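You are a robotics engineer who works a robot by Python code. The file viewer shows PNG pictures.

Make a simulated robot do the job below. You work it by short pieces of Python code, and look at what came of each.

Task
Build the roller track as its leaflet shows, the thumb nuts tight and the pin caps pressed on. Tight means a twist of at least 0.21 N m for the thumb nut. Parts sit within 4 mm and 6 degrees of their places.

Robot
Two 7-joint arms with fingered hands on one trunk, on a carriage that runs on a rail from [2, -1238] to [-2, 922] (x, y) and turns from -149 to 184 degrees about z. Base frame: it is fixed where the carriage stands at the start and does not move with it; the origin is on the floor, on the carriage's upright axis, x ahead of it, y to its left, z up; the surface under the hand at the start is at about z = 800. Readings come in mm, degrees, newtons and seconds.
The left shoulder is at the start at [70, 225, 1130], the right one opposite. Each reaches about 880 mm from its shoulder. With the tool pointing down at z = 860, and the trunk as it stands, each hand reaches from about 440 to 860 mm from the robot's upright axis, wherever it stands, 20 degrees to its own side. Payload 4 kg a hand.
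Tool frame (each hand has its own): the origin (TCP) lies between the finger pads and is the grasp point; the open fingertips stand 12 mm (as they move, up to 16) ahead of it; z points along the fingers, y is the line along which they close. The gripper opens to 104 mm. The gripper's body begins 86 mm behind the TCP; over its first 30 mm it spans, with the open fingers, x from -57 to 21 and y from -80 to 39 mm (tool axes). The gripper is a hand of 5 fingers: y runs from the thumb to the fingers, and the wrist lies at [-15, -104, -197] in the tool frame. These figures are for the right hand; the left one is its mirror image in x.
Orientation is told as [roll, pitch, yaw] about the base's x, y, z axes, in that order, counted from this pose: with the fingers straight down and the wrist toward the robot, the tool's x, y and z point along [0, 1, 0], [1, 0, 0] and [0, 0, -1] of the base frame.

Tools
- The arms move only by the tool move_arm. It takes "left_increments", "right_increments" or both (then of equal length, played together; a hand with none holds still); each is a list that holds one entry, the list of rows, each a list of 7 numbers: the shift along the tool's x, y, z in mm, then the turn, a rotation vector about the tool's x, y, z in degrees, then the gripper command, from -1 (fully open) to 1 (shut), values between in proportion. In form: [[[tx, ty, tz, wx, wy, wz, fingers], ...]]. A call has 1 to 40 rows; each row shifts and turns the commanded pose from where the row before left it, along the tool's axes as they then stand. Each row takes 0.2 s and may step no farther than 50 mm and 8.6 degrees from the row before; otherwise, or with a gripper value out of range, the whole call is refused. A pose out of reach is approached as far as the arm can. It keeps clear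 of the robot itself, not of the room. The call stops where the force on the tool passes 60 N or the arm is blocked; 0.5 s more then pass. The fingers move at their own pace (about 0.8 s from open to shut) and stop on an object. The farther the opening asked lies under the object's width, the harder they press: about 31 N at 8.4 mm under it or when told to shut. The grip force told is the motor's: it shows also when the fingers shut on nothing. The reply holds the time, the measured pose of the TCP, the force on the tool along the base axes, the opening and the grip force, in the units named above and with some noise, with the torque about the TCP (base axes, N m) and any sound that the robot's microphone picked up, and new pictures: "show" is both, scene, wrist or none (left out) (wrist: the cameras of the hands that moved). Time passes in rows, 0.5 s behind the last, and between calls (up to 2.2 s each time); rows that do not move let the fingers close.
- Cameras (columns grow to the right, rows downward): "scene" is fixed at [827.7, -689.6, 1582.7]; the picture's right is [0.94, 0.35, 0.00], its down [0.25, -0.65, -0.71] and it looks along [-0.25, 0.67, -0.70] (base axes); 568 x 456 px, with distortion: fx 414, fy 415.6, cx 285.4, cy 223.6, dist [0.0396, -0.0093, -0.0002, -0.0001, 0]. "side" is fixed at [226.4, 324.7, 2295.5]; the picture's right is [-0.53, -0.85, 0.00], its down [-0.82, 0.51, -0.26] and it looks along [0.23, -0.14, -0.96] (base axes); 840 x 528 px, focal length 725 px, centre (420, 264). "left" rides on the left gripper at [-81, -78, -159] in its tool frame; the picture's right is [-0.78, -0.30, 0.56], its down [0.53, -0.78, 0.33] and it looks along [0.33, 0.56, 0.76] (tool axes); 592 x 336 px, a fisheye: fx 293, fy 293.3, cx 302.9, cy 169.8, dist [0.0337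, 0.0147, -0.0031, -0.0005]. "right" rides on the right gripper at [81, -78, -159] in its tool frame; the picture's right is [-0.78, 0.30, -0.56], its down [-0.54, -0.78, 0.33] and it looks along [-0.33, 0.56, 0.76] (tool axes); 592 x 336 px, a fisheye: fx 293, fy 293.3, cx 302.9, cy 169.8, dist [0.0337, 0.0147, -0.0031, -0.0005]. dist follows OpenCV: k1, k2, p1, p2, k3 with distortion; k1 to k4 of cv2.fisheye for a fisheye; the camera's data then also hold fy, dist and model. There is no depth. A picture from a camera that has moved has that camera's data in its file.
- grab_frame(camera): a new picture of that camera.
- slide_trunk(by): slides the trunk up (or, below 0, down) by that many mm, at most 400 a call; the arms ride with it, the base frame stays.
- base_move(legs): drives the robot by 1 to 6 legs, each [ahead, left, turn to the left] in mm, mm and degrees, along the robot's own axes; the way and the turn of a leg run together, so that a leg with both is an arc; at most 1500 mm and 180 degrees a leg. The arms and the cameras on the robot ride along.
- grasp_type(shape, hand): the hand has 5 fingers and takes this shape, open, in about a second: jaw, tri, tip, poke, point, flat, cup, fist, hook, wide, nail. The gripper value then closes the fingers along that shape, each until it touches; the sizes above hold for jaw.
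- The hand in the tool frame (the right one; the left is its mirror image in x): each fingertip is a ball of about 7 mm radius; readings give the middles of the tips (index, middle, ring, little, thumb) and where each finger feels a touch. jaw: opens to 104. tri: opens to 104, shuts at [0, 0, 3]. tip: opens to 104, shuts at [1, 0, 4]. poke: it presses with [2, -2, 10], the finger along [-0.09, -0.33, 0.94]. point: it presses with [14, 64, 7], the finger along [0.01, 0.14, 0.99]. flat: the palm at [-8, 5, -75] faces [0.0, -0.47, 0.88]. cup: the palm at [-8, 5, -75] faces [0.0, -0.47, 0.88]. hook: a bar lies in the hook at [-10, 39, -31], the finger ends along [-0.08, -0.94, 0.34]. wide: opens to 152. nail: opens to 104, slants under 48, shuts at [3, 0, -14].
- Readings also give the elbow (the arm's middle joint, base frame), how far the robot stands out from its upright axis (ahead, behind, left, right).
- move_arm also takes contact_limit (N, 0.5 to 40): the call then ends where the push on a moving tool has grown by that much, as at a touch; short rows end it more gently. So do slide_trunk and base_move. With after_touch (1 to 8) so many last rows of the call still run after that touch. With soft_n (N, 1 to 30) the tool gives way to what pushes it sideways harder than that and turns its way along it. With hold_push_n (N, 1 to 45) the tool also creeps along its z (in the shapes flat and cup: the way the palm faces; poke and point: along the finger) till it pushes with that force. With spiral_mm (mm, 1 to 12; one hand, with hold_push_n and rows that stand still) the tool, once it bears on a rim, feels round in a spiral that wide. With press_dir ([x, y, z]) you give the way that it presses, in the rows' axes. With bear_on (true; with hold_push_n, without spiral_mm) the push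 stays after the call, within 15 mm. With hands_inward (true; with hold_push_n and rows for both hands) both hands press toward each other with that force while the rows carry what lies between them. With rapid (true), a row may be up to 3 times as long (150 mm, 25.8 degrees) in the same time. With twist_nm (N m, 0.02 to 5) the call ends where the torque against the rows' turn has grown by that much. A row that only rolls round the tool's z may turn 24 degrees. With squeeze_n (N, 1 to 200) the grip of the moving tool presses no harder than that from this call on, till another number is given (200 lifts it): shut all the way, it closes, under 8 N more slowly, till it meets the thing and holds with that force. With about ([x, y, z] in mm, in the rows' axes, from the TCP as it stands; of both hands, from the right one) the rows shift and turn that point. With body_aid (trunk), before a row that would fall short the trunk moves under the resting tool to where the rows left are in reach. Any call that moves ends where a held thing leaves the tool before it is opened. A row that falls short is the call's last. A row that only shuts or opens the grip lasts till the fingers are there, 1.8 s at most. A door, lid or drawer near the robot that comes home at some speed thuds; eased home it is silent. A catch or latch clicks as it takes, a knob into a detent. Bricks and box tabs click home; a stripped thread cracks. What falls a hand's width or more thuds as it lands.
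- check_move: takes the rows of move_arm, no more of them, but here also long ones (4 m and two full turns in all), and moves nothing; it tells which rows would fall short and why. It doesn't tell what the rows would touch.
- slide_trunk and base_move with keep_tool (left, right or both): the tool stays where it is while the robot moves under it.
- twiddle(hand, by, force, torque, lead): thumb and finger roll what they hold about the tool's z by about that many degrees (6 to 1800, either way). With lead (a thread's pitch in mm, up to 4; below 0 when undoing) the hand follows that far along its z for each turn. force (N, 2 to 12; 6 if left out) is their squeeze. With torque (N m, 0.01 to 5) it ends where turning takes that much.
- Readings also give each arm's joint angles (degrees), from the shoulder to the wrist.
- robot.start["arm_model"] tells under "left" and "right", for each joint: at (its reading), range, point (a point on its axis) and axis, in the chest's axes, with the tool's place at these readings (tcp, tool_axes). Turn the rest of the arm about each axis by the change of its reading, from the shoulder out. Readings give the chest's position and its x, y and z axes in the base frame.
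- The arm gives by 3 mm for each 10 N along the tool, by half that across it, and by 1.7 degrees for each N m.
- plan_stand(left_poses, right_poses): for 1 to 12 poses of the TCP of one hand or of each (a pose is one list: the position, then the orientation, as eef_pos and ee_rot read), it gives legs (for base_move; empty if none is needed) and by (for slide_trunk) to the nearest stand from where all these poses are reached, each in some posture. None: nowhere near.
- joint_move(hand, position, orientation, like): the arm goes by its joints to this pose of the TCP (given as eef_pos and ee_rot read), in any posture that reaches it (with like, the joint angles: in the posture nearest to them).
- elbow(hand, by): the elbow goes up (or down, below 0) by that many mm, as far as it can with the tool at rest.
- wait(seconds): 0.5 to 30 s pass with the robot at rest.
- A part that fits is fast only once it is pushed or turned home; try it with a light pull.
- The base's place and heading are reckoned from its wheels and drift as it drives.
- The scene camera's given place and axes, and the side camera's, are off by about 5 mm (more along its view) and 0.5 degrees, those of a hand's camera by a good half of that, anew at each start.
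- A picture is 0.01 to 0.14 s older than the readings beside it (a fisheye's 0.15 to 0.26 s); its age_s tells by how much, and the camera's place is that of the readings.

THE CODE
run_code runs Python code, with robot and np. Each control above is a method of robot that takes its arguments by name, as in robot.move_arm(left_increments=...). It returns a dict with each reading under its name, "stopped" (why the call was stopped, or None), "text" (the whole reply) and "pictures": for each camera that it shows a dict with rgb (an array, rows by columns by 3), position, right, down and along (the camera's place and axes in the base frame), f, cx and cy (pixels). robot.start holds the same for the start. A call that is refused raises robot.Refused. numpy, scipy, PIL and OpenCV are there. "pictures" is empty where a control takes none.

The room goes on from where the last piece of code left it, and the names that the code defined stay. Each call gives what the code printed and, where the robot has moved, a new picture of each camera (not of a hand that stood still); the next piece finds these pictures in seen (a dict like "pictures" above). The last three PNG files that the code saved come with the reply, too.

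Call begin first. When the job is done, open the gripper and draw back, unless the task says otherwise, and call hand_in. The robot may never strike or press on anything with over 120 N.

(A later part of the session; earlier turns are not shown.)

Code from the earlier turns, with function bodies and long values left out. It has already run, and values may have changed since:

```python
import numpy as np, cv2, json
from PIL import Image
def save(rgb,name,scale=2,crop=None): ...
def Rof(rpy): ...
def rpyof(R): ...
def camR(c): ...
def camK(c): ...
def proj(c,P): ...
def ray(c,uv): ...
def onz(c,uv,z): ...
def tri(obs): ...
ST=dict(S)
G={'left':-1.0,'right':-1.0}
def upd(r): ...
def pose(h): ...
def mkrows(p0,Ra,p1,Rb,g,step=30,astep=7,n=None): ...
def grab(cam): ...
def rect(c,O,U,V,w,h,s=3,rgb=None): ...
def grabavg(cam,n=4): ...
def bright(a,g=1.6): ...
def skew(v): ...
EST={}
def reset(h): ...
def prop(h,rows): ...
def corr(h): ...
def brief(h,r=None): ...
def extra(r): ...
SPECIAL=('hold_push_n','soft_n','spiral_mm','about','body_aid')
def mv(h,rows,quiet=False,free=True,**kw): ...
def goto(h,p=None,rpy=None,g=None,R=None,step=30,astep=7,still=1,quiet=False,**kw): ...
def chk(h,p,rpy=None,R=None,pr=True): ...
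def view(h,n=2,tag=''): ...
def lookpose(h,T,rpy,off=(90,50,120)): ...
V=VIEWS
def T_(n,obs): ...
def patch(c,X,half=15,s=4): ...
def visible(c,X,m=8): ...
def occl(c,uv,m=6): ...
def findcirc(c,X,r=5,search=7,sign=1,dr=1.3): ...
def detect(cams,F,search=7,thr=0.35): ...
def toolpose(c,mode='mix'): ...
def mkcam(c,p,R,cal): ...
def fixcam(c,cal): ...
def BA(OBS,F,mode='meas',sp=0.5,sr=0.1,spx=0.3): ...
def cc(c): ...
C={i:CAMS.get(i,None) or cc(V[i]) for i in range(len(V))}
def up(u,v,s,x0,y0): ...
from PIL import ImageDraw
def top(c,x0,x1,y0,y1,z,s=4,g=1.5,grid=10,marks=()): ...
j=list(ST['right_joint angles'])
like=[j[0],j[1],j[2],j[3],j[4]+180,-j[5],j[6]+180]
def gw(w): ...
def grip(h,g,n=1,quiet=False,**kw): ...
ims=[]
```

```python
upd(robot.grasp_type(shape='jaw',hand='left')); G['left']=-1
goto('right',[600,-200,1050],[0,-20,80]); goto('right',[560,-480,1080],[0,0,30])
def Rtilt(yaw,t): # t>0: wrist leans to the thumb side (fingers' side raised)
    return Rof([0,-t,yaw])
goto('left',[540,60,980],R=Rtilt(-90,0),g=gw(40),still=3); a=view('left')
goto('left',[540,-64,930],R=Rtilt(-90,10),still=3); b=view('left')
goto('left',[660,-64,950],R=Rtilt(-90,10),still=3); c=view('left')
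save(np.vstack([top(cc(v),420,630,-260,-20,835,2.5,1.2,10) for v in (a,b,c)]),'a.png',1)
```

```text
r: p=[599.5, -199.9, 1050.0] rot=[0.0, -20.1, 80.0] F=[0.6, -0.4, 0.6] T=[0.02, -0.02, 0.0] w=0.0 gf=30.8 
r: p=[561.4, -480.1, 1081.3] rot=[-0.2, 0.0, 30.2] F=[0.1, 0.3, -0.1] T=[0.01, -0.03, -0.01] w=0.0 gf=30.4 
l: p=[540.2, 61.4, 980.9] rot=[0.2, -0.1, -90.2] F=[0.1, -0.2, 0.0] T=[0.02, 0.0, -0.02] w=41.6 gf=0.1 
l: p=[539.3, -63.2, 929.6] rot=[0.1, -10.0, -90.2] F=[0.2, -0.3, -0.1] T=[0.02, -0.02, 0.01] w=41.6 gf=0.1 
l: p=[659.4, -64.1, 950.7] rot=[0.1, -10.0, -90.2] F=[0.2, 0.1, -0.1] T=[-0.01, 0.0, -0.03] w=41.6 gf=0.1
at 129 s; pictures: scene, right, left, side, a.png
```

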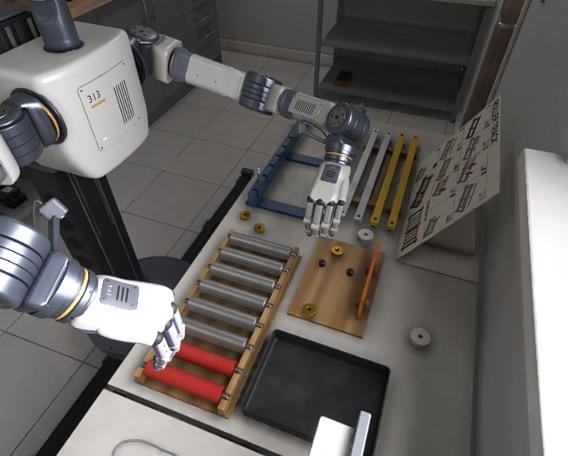

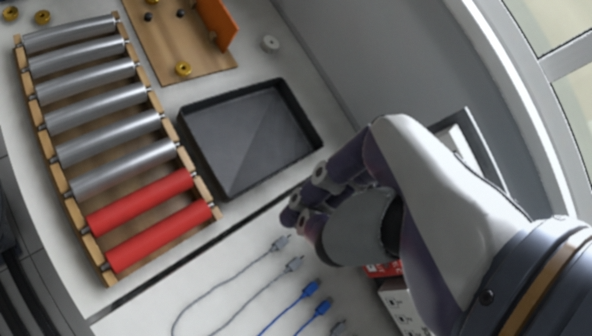

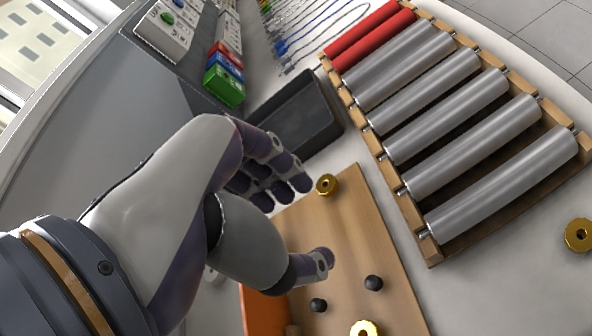

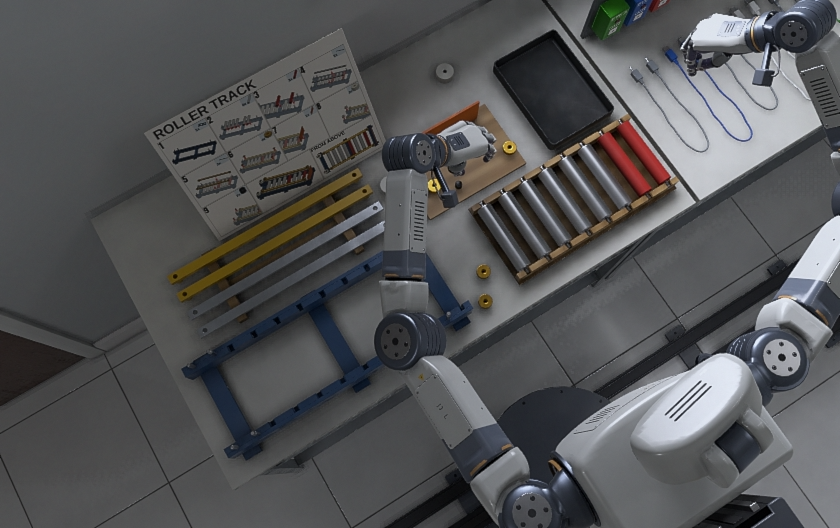

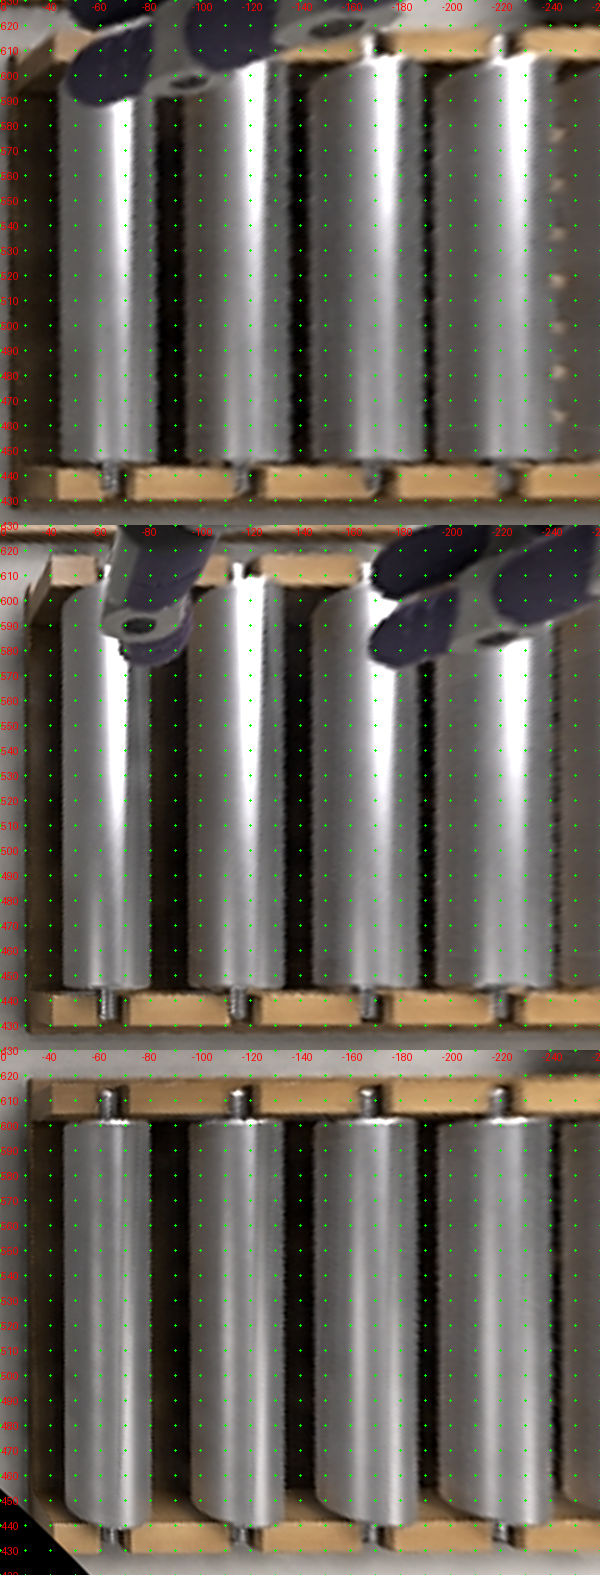

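```python
save(np.vstack([top(cc(a),425,455,-240,-40,835,6,1.3,5),top(cc(b),425,455,-240,-40,835,6,1.3,5),top(cc(c),595,625,-240,-40,835,6,1.3,5),top(cc(b),595,625,-240,-40,835,6,1.3,5),top(cc(c),425,455,-240,-40,835,6,1.3,5)]),'a.png',1)
print([cc(v)['position'] for v in (a,b,c)])
```

```text
[array([ 458.41,  140.93, 1141.26]), array([ 458.27,   43.71, 1074.08]), array([ 578.28,   42.92, 1094.44])]
at 129 s; pictures: a.png
```

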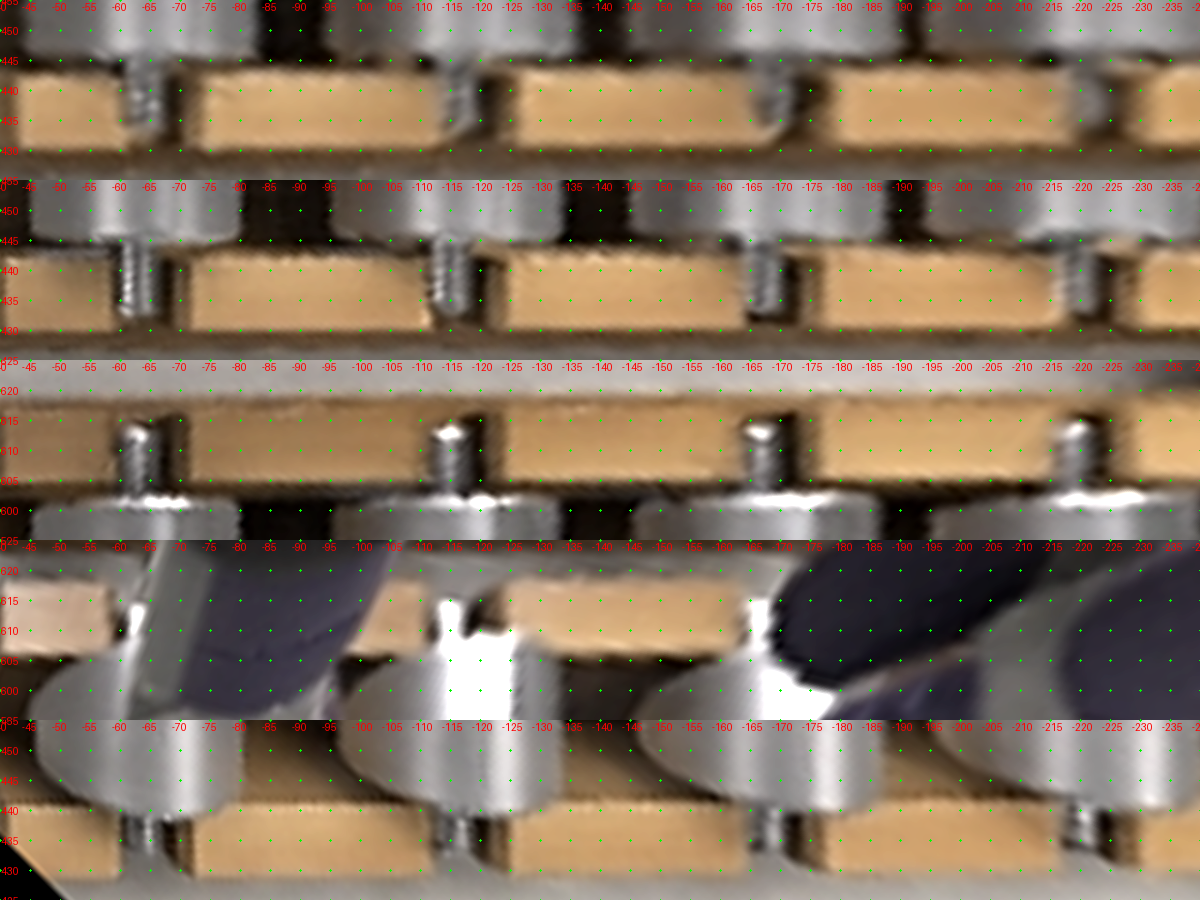

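```python
RY=[-63.6-52*i for i in range(8)]; RX=523.7; RZ=834.0
SLOT=[530-52*i-0.2 for i in range(8)]
upd(robot.grasp_type(shape='tri',hand='left'))
Rg=Rtilt(-90,12)
pg=np.array([RX,RY[0],RZ])-Rg@[0,0,1.5]
goto('left',pg+[0,0,70],R=Rg,g=gw(39),still=2)
goto('left',pg+[0,0,30],still=1)
r=goto('left',pg,step=5,still=2,contact_limit=5)
print(r['text'])
```

```text
l: p=[523.2, -62.7, 903.1] rot=[0.0, -12.0, -89.9] F=[-0.2, 0.1, 0.1] T=[0.0, -0.05, -0.01] w=38.3 gf=0.1 
l: p=[523.3, -62.2, 867.2] rot=[0.0, -12.0, -89.9] F=[0.5, 0.0, 0.5] T=[-0.02, 0.04, -0.03] w=38.9 gf=0.1 
l: p=[522.7, -62.6, 835.3] rot=[0.0, -11.9, -89.9] F=[-0.0, 0.1, 0.1] T=[-0.04, 0.02, 0.01] w=38.9 gf=0.1 
time_s: 134.1
left_eef_pos: [522.7, -62.6, 835.3]
left_ee_rot: [0.0, -11.9, -89.9]
left_force: [-0.5, 0.3, -0.1]
left_mean force: [-0.04, 0.07, 0.11]
left_ft_torque: [-0.04, 0.02, 0.01]
left_width: 38.9
left_grasp_force: 0.1
left_shape: tri
left_fingertips: [[-8.4, 25.8, 3.9], [8.2, 26.9, 3.8], [25.6, -6.4, -55.2], [36.1, -7.6, -62.4], [0.1, -26.9, 3.7]]
left_joint angles: [57.3, 21.6, -63.7, 87.4, 88.0, -59.8, -39.6]
left_elbow: [346.8, 333.2, 964.6]
right_eef_pos: [561.7, -479.8, 1081.4]
right_ee_rot: [-0.2, 0.0, 30.3]
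right_force: [0.5, 0.7, 0.9]
right_mean force: [-0.42, 0.0, -0.19]
right_ft_torque: [0.01, -0.05, -0.01]
right_width: 0.0
right_grasp_force: 31.1
right_shape: jaw
right_fingertips: [[6.9, -0.3, 3.2], [-11.5, 2.1, 2.6], [-27.7, 4.3, 0.6], [-43.6, 5.9, -12.3], [-1.1, 4.6, -1.5]]
right_joint angles: [91.0, 72.7, -64.6, 77.7, 100.0, -82.1, -24.0]
right_elbow: [185.0, -543.8, 1139.8]
left joints allow a turn about the tool's z of: [140.0, -190.0]
trunk travel left (down, up): [-625.0, 315.0]
robot x, y, heading: [5.1, 5.6, 0.0]
stands out: [614.0, 228.0, 1142.0, 1458.0]
chest position: [0.1, 0.7, 1128.7]
chest axes: [[1.0, 0.0, 0.0], [0.0, 1.0, 0.0], [0.0, 0.0, 1.0]]
at 134 s; pictures: scene, left, side
```

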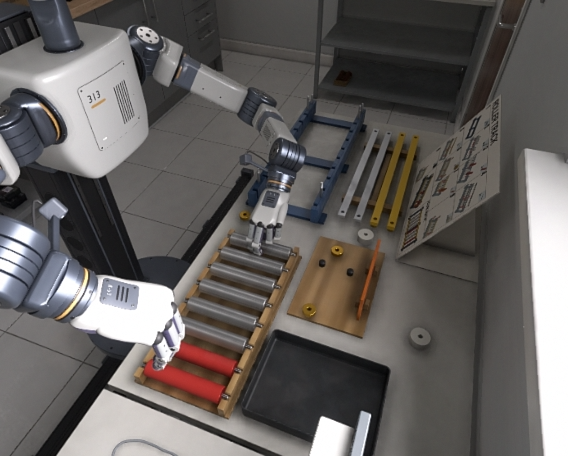

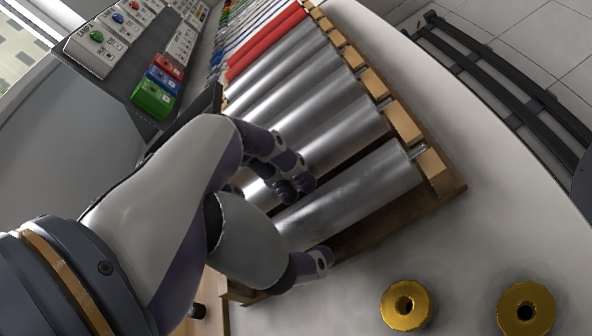

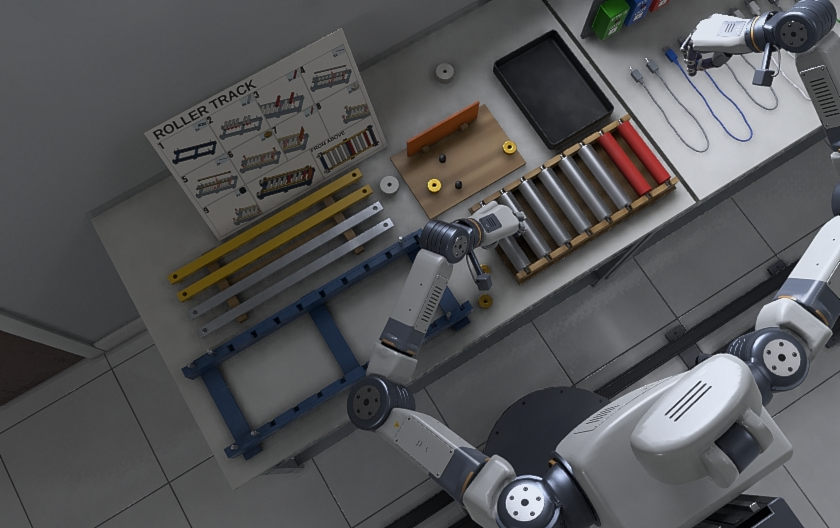

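```python
v0=view('left')
r=grip('left',1,3,squeeze_n=15); print(ST['left_fingertips'])
v1=view('left')
goto('left',pg+[0,0,15],step=4,still=1)
goto('left',pg+[0,0,70],step=15,still=3); print(ST['left_fingertips'])
v2=view('left')
def drawcyl(c,P0,P1,rad,im,s,x0,y0,col=(0,255,0)):
    d=ImageDraw.Draw(im); P0=np.array(P0,float);P1=np.array(P1,float); ax=(P1-P0)/np.linalg.norm(P1-P0)
    w=c['position']-P0; w-=ax*(w@ax); D=np.linalg.norm(w); w/=D; n=np.cross(ax,w); ca=rad/D; sa=np.sqrt(1-ca*ca)
    f=lambda Q:[((u-x0+.5)*s-.5,(v-y0+.5)*s-.5) for u,v in proj(c,Q)]
    t=np.linspace(0,1,25)[:,None]
    for sg in(1,-1): d.point(f(P0+t*(P1-P0)+rad*(ca*w+sg*sa*n)),fill=col); d.line(f(P0+t*(P1-P0)+rad*(ca*w+sg*sa*n)),fill=col)
    A=np.linspace(0,2*np.pi,40)[:,None]
    for Q in(P0,P1): d.line(f(Q+rad*(np.cos(A)*w+np.sin(A)*n)),fill=col)
def zoom(c,box,s,g=1.4):
    im=Image.fromarray(bright(c['rgb'],g)).crop(box); return im.resize((im.width*s,im.height*s),Image.BICUBIC)
def rollerov(v,ctr,ax=(1,0,0),box=(230,110,450,290),s=3):
    c=cc(v); im=zoom(c,box,s); ax=np.array(ax,float); ctr=np.array(ctr,float)
    drawcyl(c,ctr-78*ax,ctr+78*ax,16,im,s,*box[:2]); drawcyl(c,ctr-91.3*ax,ctr-78*ax,4,im,s,*box[:2],col=(255,0,0)); drawcyl(c,ctr+91.3*ax,ctr+78*ax,4,im,s,*box[:2],col=(255,0,0))
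    return np.array(im)
c0=np.array([523.4,RY[0],RZ])
save(np.vstack([np.hstack([rollerov(v0,c0),rollerov(v1,c0)]),np.hstack([rollerov(v2,c0+[0,0,70]),np.array(zoom(v2,(230,110,450,290),3))])]),'a.png',1)
```

```text
l: p=[522.8, -62.9, 835.5] rot=[0.0, -11.9, -89.9] F=[-0.0, -0.7, 0.3] T=[0.0, -0.03, 0.01] w=27.6 gf=15.0 left_touch: [[-8.8, 14.8, 4.5], [8.3, 15.8, 4.2], -, -, [-0.5, -15.7, 2.6]]
[[-9.3, 19.9, 4.1], [7.3, 19.9, 3.8], [25.4, -7.0, -62.5], [35.9, -6.6, -67.9], [0.8, -21.4, 1.9]]
l: p=[524.2, -63.2, 850.8] rot=[0.0, -11.9, -89.9] F=[0.3, 0.0, -1.8] T=[0.0, -0.04, -0.01] w=27.5 gf=14.6 left_touch: [[-9.3, 14.5, 3.9], [8.0, 14.6, 3.5], -, -, [0.1, -15.7, 2.9]]
l: p=[523.8, -62.5, 906.4] rot=[0.0, -11.9, -89.9] F=[-0.0, 0.0, -2.0] T=[0.01, 0.01, -0.04] w=27.5 gf=14.5 left_touch: [[-9.6, 15.1, 4.2], [8.4, 15.3, 3.6], -, -, [-0.1, -15.8, 2.9]]
[[-9.3, 19.9, 4.1], [7.3, 19.9, 3.8], [25.2, -4.9, -64.4], [37.1, -5.2, -71.5], [0.0, -20.7, 3.5]]
at 139 s; pictures: scene, left, side, a.png
```

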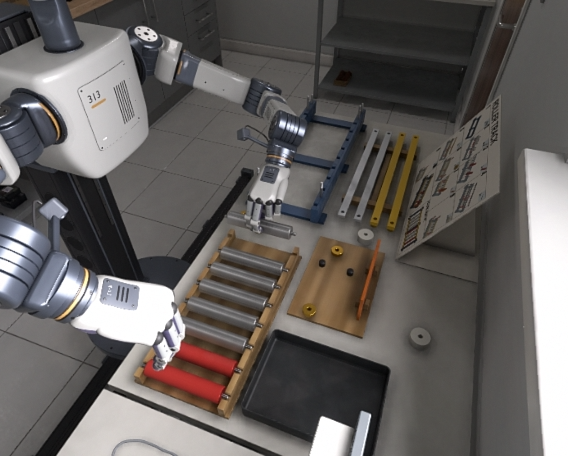

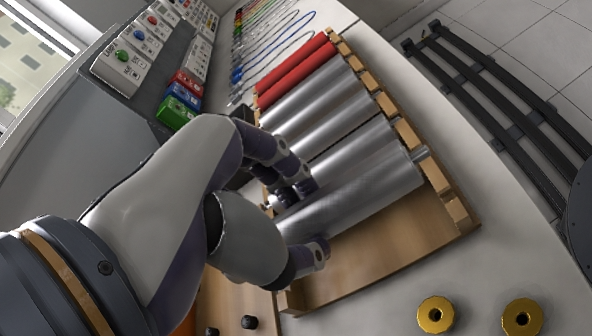

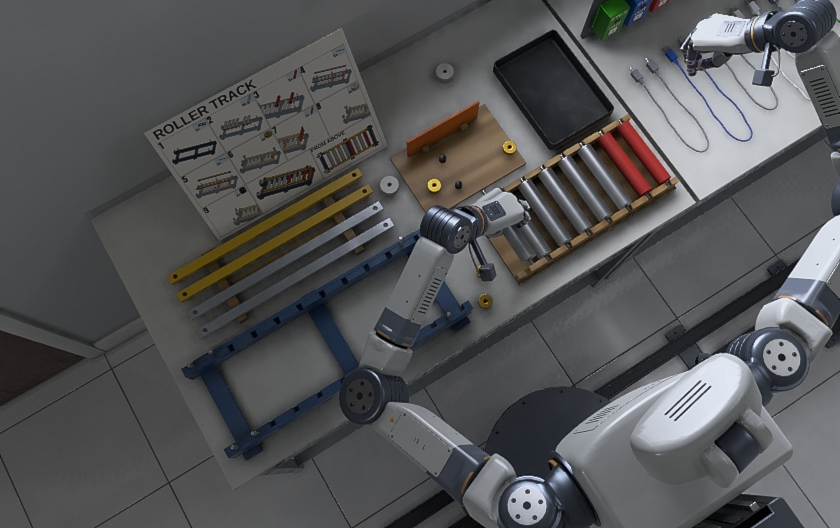

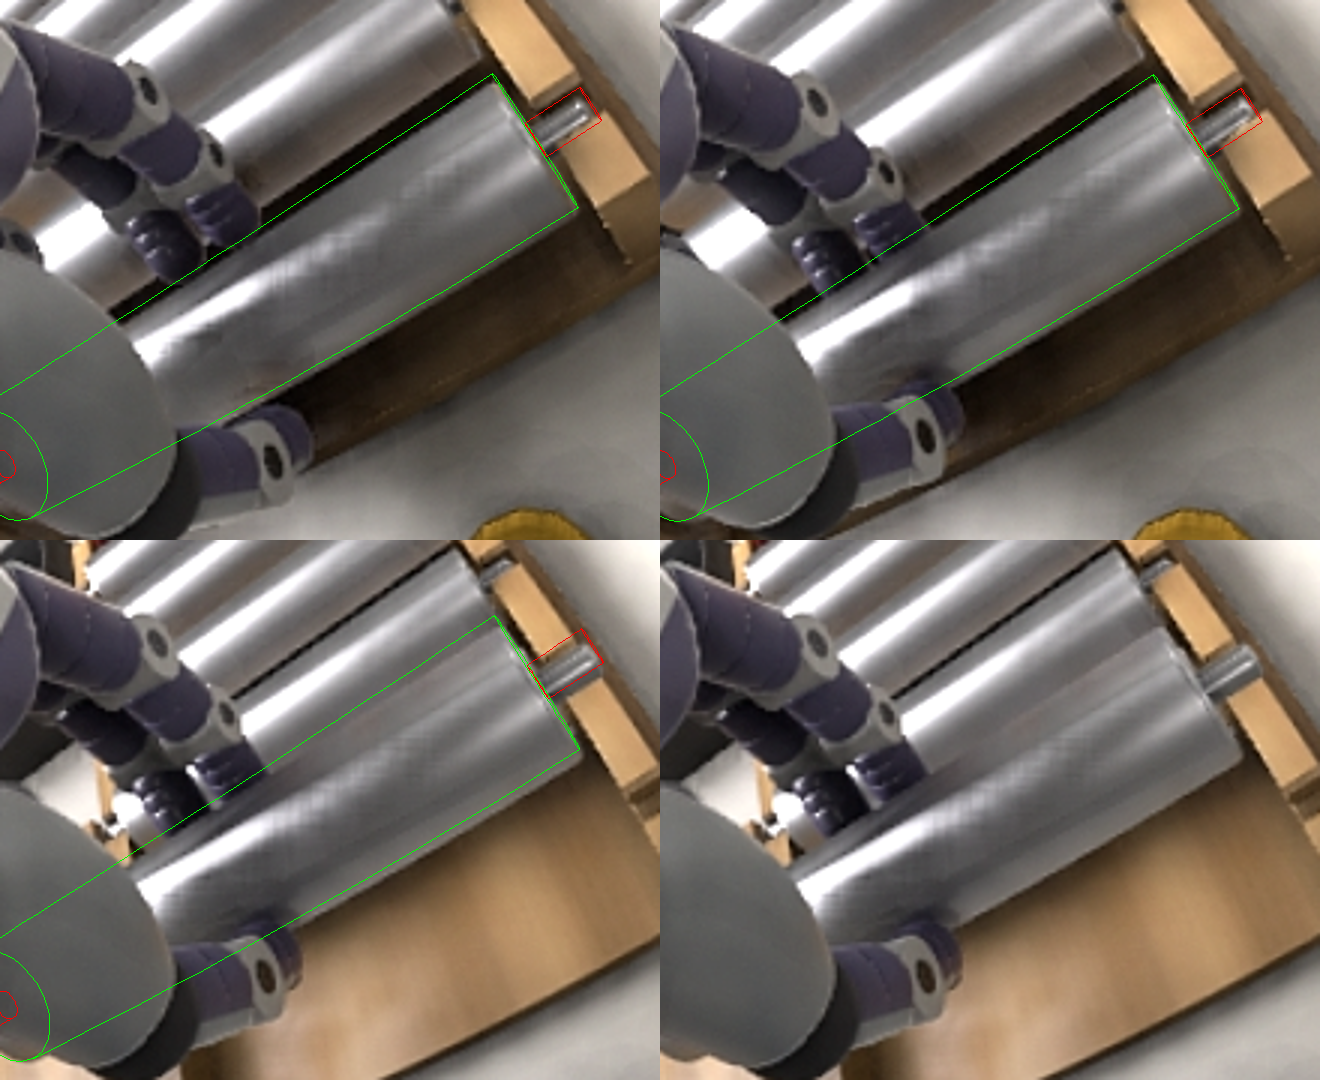

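```python
def FX(y): return 524.5-(y-133)*0.0012
goto('left',[RX,RY[0],945],step=20,quiet=True)
Rp=Rtilt(-90,-3)
def rp(y,z,R,dx=0): return np.array([FX(y)+dx,y,z])-R@[0,0,2.0]
goto('left',rp(SLOT[0],945,Rp),R=Rp,step=30,still=1)
goto('left',rp(SLOT[0],870,Rp),step=15,still=3)
v3=view('left'); sdv=grabavg('side',4)
c=cc(v3)
save(np.vstack([top(c,420,460,480,580,860,8,2,5),top(c,420,460,480,580,870,8,2,5)]),'a.png',1)
save(bright(sdv['rgb'],2.2),'b.png',7,(170,320,320,470))
save(bright(v3['rgb'],2),'c.png',4,(230,90,490,290))
```

```text
l: p=[522.4, 529.8, 946.0] rot=[0.0, 3.1, -90.1] F=[-0.4, 0.2, -1.5] T=[-0.03, 0.0, 0.01] w=26.7 gf=14.6 left_touch: [[-8.2, 14.9, 4.6], [9.9, 14.4, 4.6], -, -, [-0.1, -16.1, 3.4]]
l: p=[524.3, 529.8, 872.3] rot=[0.0, 3.1, -90.1] F=[0.1, -0.3, -2.2] T=[-0.03, 0.01, 0.01] w=26.7 gf=15.1 left_touch: [[-8.4, 15.3, 4.1], [9.3, 15.2, 4.5], -, -, [-0.5, -15.7, 2.6]]
at 146 s; pictures: scene, left, side, a.png, b.png, c.png
```

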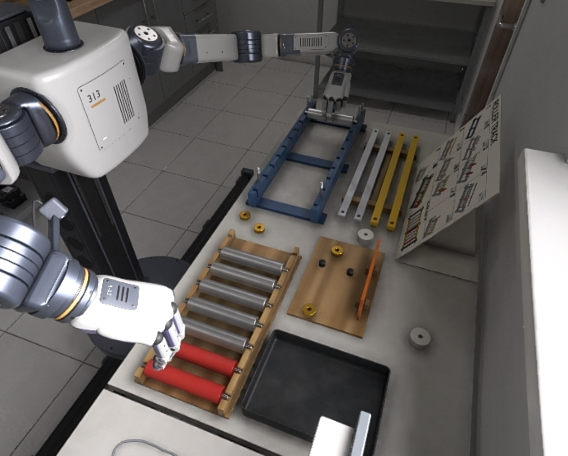

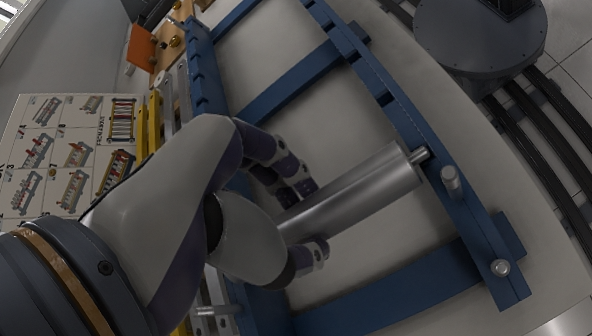

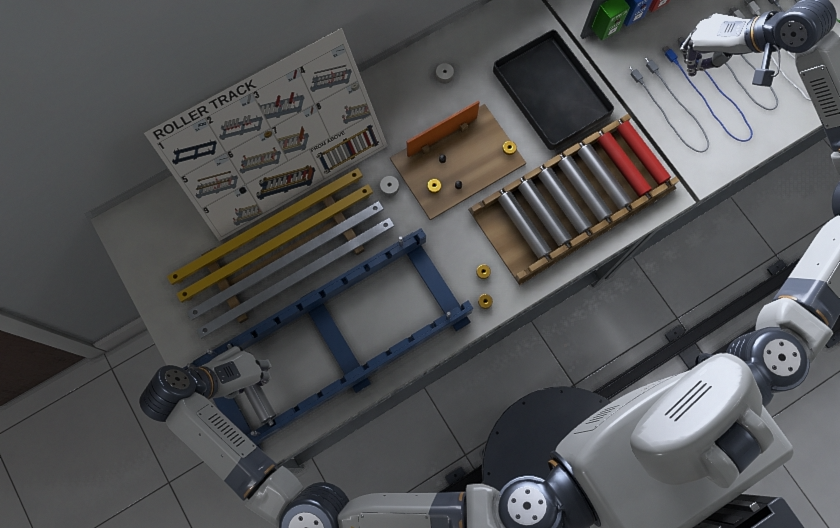

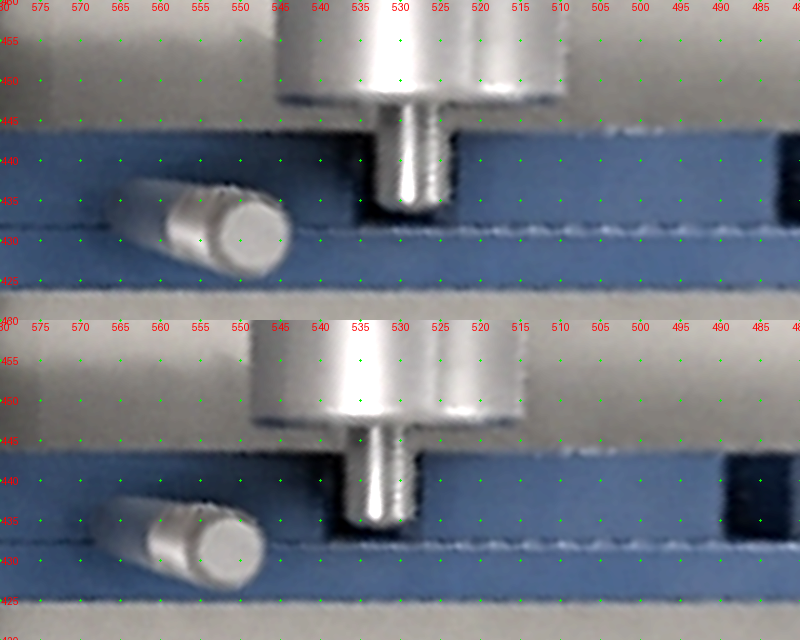

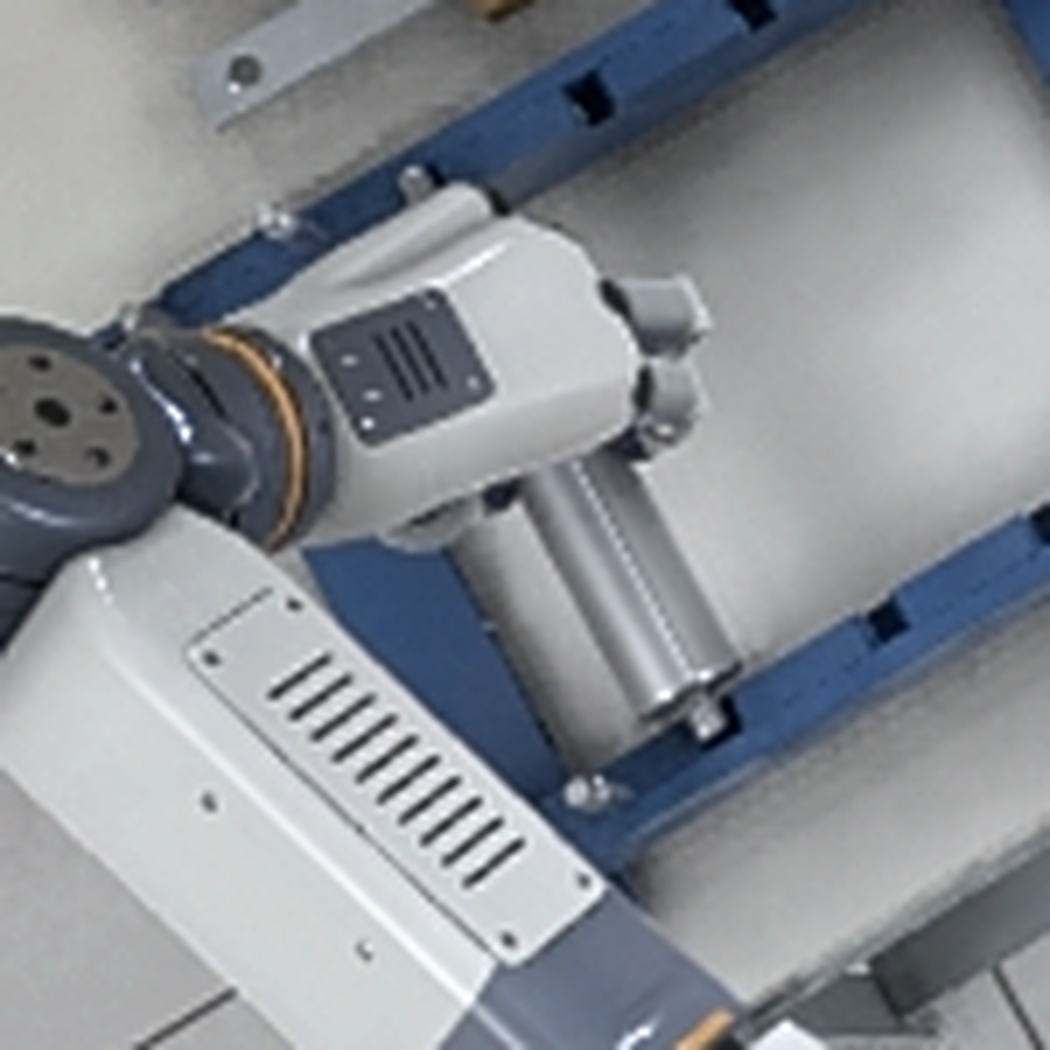

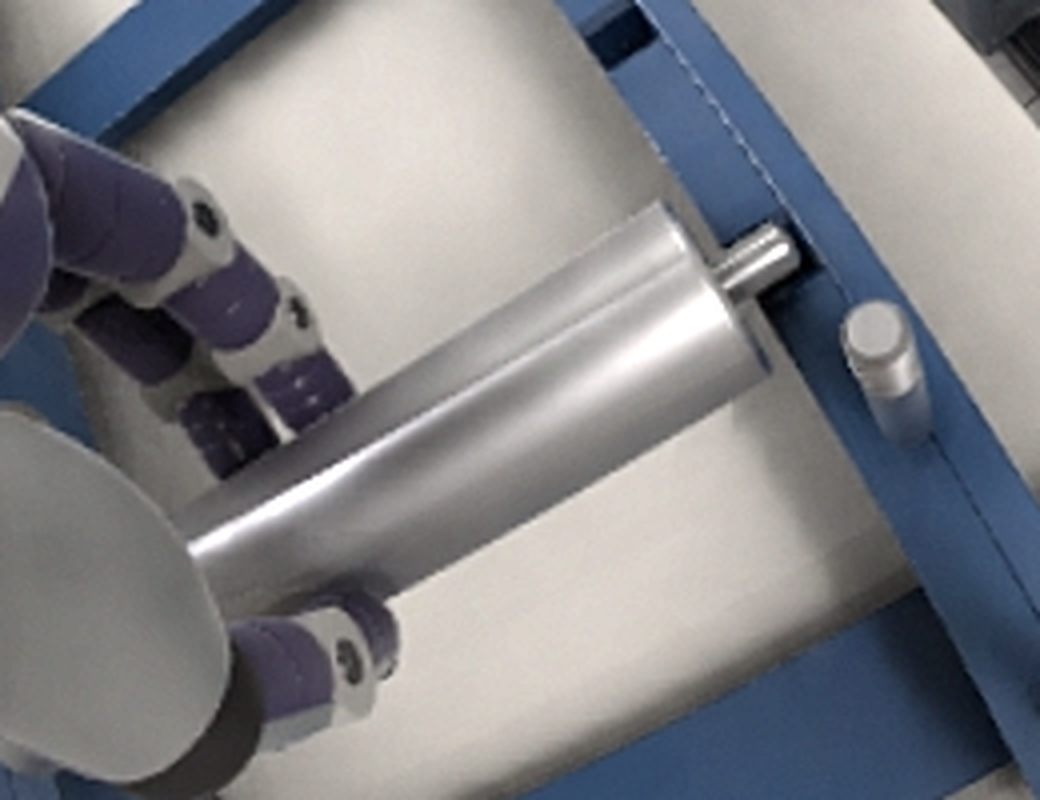

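```python
goto('left',rp(SLOT[0]-1.6,868,Rp,-0.8),still=1,quiet=True)
r=goto('left',rp(SLOT[0]-1.6,848,Rp,-0.8),step=1.5,still=0,contact_limit=4)
r=upd(robot.wait(seconds=0.6)); print(brief('left',r))
v3=view('left'); c=cc(v3)
save(bright(v3['rgb'],2),'c.png',4,(230,90,490,290))
```

```text
l: p=[523.1, 527.7, 860.5] rot=[0.0, 3.1, -90.1] F=[0.4, 1.1, -1.0] T=[0.01, -0.02, 0.01] w=25.4 gf=15.1 STOP=stopped in row 10 (left hand): the force on the tool changed by as much as was asked; the commanded pose now lies on the row's line, as far along as the tool got left_touch: [[-9.3, 15.1, 4.9], [7.3, 15.0, 4.5], -, -, [0.4, -16.6, 2.7]]
l: p=[523.1, 527.7, 860.5] rot=[0.0, 3.1, -90.1] F=[-0.3, 0.8, -1.7] T=[-0.01, 0.03, -0.01] w=25.4 gf=15.1
at 150 s; pictures: scene, left, side, c.png
```

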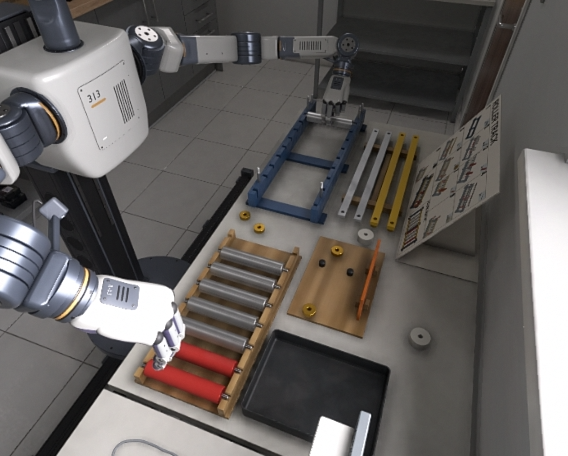

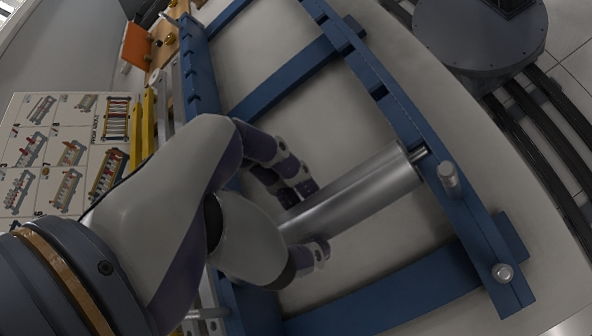

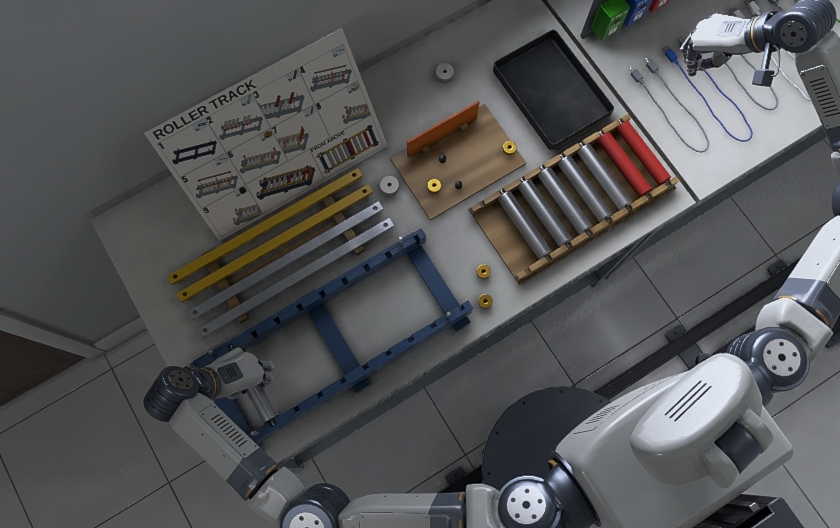

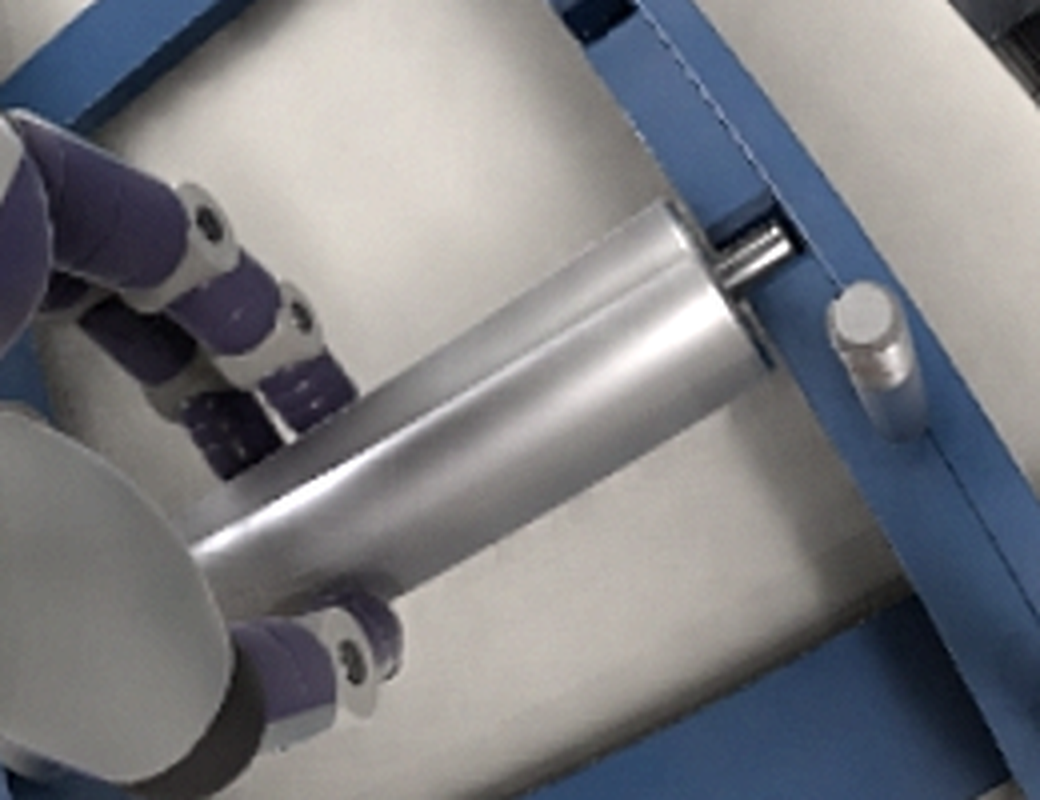

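```python
import copy,re
def mv(h,rows,quiet=False,free=True,**kw):
    r=None; sp=any(k in kw for k in SPECIAL)
    for i in range(0,len(rows),40):
        ch=rows[i:i+40]; e0=copy.deepcopy(EST[h])
        r=upd(robot.move_arm(**{h+'_increments':[ch]},**kw))
        if sp: reset(h)
        elif r['stopped']:
            if "lies on the row's line" in r['stopped'] and not any(any(abs(x)>1e-3 for x in w[3:6]) and np.linalg.norm(w[3:6])>0.3 for w in ch):
                prop(h,ch); d=EST[h]['p']-e0['p']; d/=max(np.linalg.norm(d),1e-9); p,_=pose(h)
                EST[h]['p']=e0['p']+d*(d@(p-e0['p'])); EST[h]['C'][:3,:3]+=np.outer(d,d)*1.0
            else: reset(h)
        else: prop(h,ch)
        if r['stopped']: break
    else:
        if free and not sp and not any(rows[-1][:6]) and any(any(w[:6]) for w in rows): corr(h)
    G[h]=rows[-1][6]
    if not quiet or r['stopped']: print(brief(h,r),extra(r))
    return r
def brief(h,r=None):
    r=r or ST
    F=r.get(h+'_mean force',r[h+'_force'])
    return f"{h[0]}: p={r[h+'_eef_pos']} rot={r[h+'_ee_rot']} F={np.round(F,1).tolist()} T={r[h+'_ft_torque']} w={r[h+'_width']} gf={r[h+'_grasp_force']}"+(f" STOP={r.get('stopped').replace('the force on the tool changed by as much as was asked; the commanded pose now lies on the row','touch;')[:140]}" if r.get('stopped') else '')
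EST['left']['p'][:2]=rp(SLOT[0]-1.6,848,Rp,-0.8)[:2]; EST['left']['R']=Rp
for i in range(4):
    r=goto('left',EST['left']['p']+[0,0,-1.0],still=3,free=False)
    if r['left_mean force'][2]>3: break
```

```text
l: p=[523.1, 527.7, 860.4] rot=[0.0, 3.1, -90.1] F=[-0.1, 0.3, -0.2] T=[-0.02, 0.02, -0.04] w=25.4 gf=15.0 left_touch: [[-9.0, 14.9, 5.1], [8.3, 14.9, 4.7], -, -, [0.9, -16.0, 3.1]]
l: p=[523.1, 527.5, 860.1] rot=[0.0, 3.1, -90.1] F=[0.4, 1.0, 1.8] T=[0.01, 0.03, -0.06] w=25.4 gf=14.5 left_touch: [[-9.2, 15.0, 5.7], [9.1, 14.5, 3.9], -, -, [-0.8, -16.8, 2.8]]
l: p=[523.4, 528.3, 858.9] rot=[0.1, 3.1, -90.1] F=[0.3, 1.6, 4.2] T=[0.01, 0.02, -0.07] w=25.7 gf=14.9 left_touch: [[-8.3, 14.9, 4.9], [9.1, 14.9, 3.7], -, -, [0.5, -17.4, 2.7]]
at 152 s; pictures: scene, side
```

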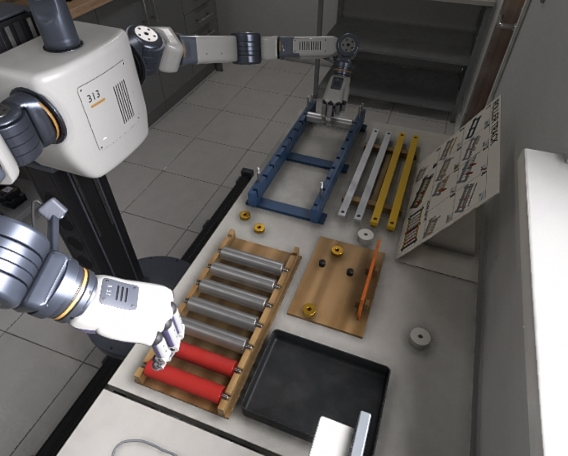

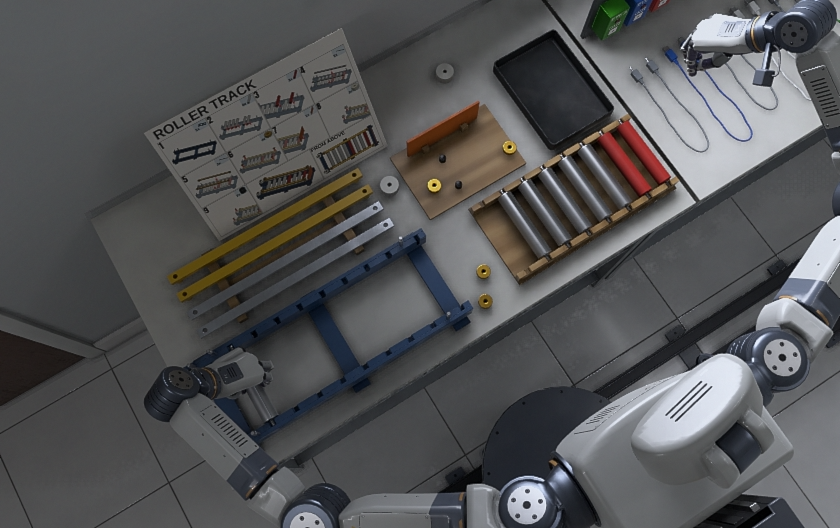

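```python
goto('left',EST['left']['p']+[0,0,2.0],still=1,free=False,quiet=True)
grip('left',gw(40),2)
goto('left',EST['left']['p']+[0,0,30],step=8,quiet=True)
goto('left',[524,500,960],still=3); a=view('left')
goto('left',[640,450,960],still=3); b=view('left')
save(np.vstack([top(cc(a),420,460,480,580,856,8,2,5),top(cc(a),590,630,480,580,856,8,2,5),top(cc(b),590,630,480,580,856,8,2,5)]),'a.png',1)
```

```text
l: p=[522.5, 528.6, 860.5] rot=[0.0, 3.1, -90.1] F=[0.0, 0.1, 0.1] T=[-0.02, 0.01, 0.01] w=39.8 gf=0.2 
l: p=[524.9, 500.0, 961.1] rot=[0.0, 3.1, -90.1] F=[0.2, -0.1, 0.4] T=[0.04, -0.02, 0.0] w=39.8 gf=0.0 
  filter reset left [-7.9  3.5  0.3] [-0.06 -0.01  0.03]
l: p=[632.1, 453.5, 960.3] rot=[0.0, 3.0, -90.0] F=[-0.5, 0.4, -0.1] T=[0.0, 0.01, 0.0] w=39.8 gf=0.1 left hand out of reach, approached as far as the arm can: row 5 (row 5: the arm is stretched; short by 9.0 mm and 0.0 degrees)
at 159 s; pictures: scene, left, side, a.png
```

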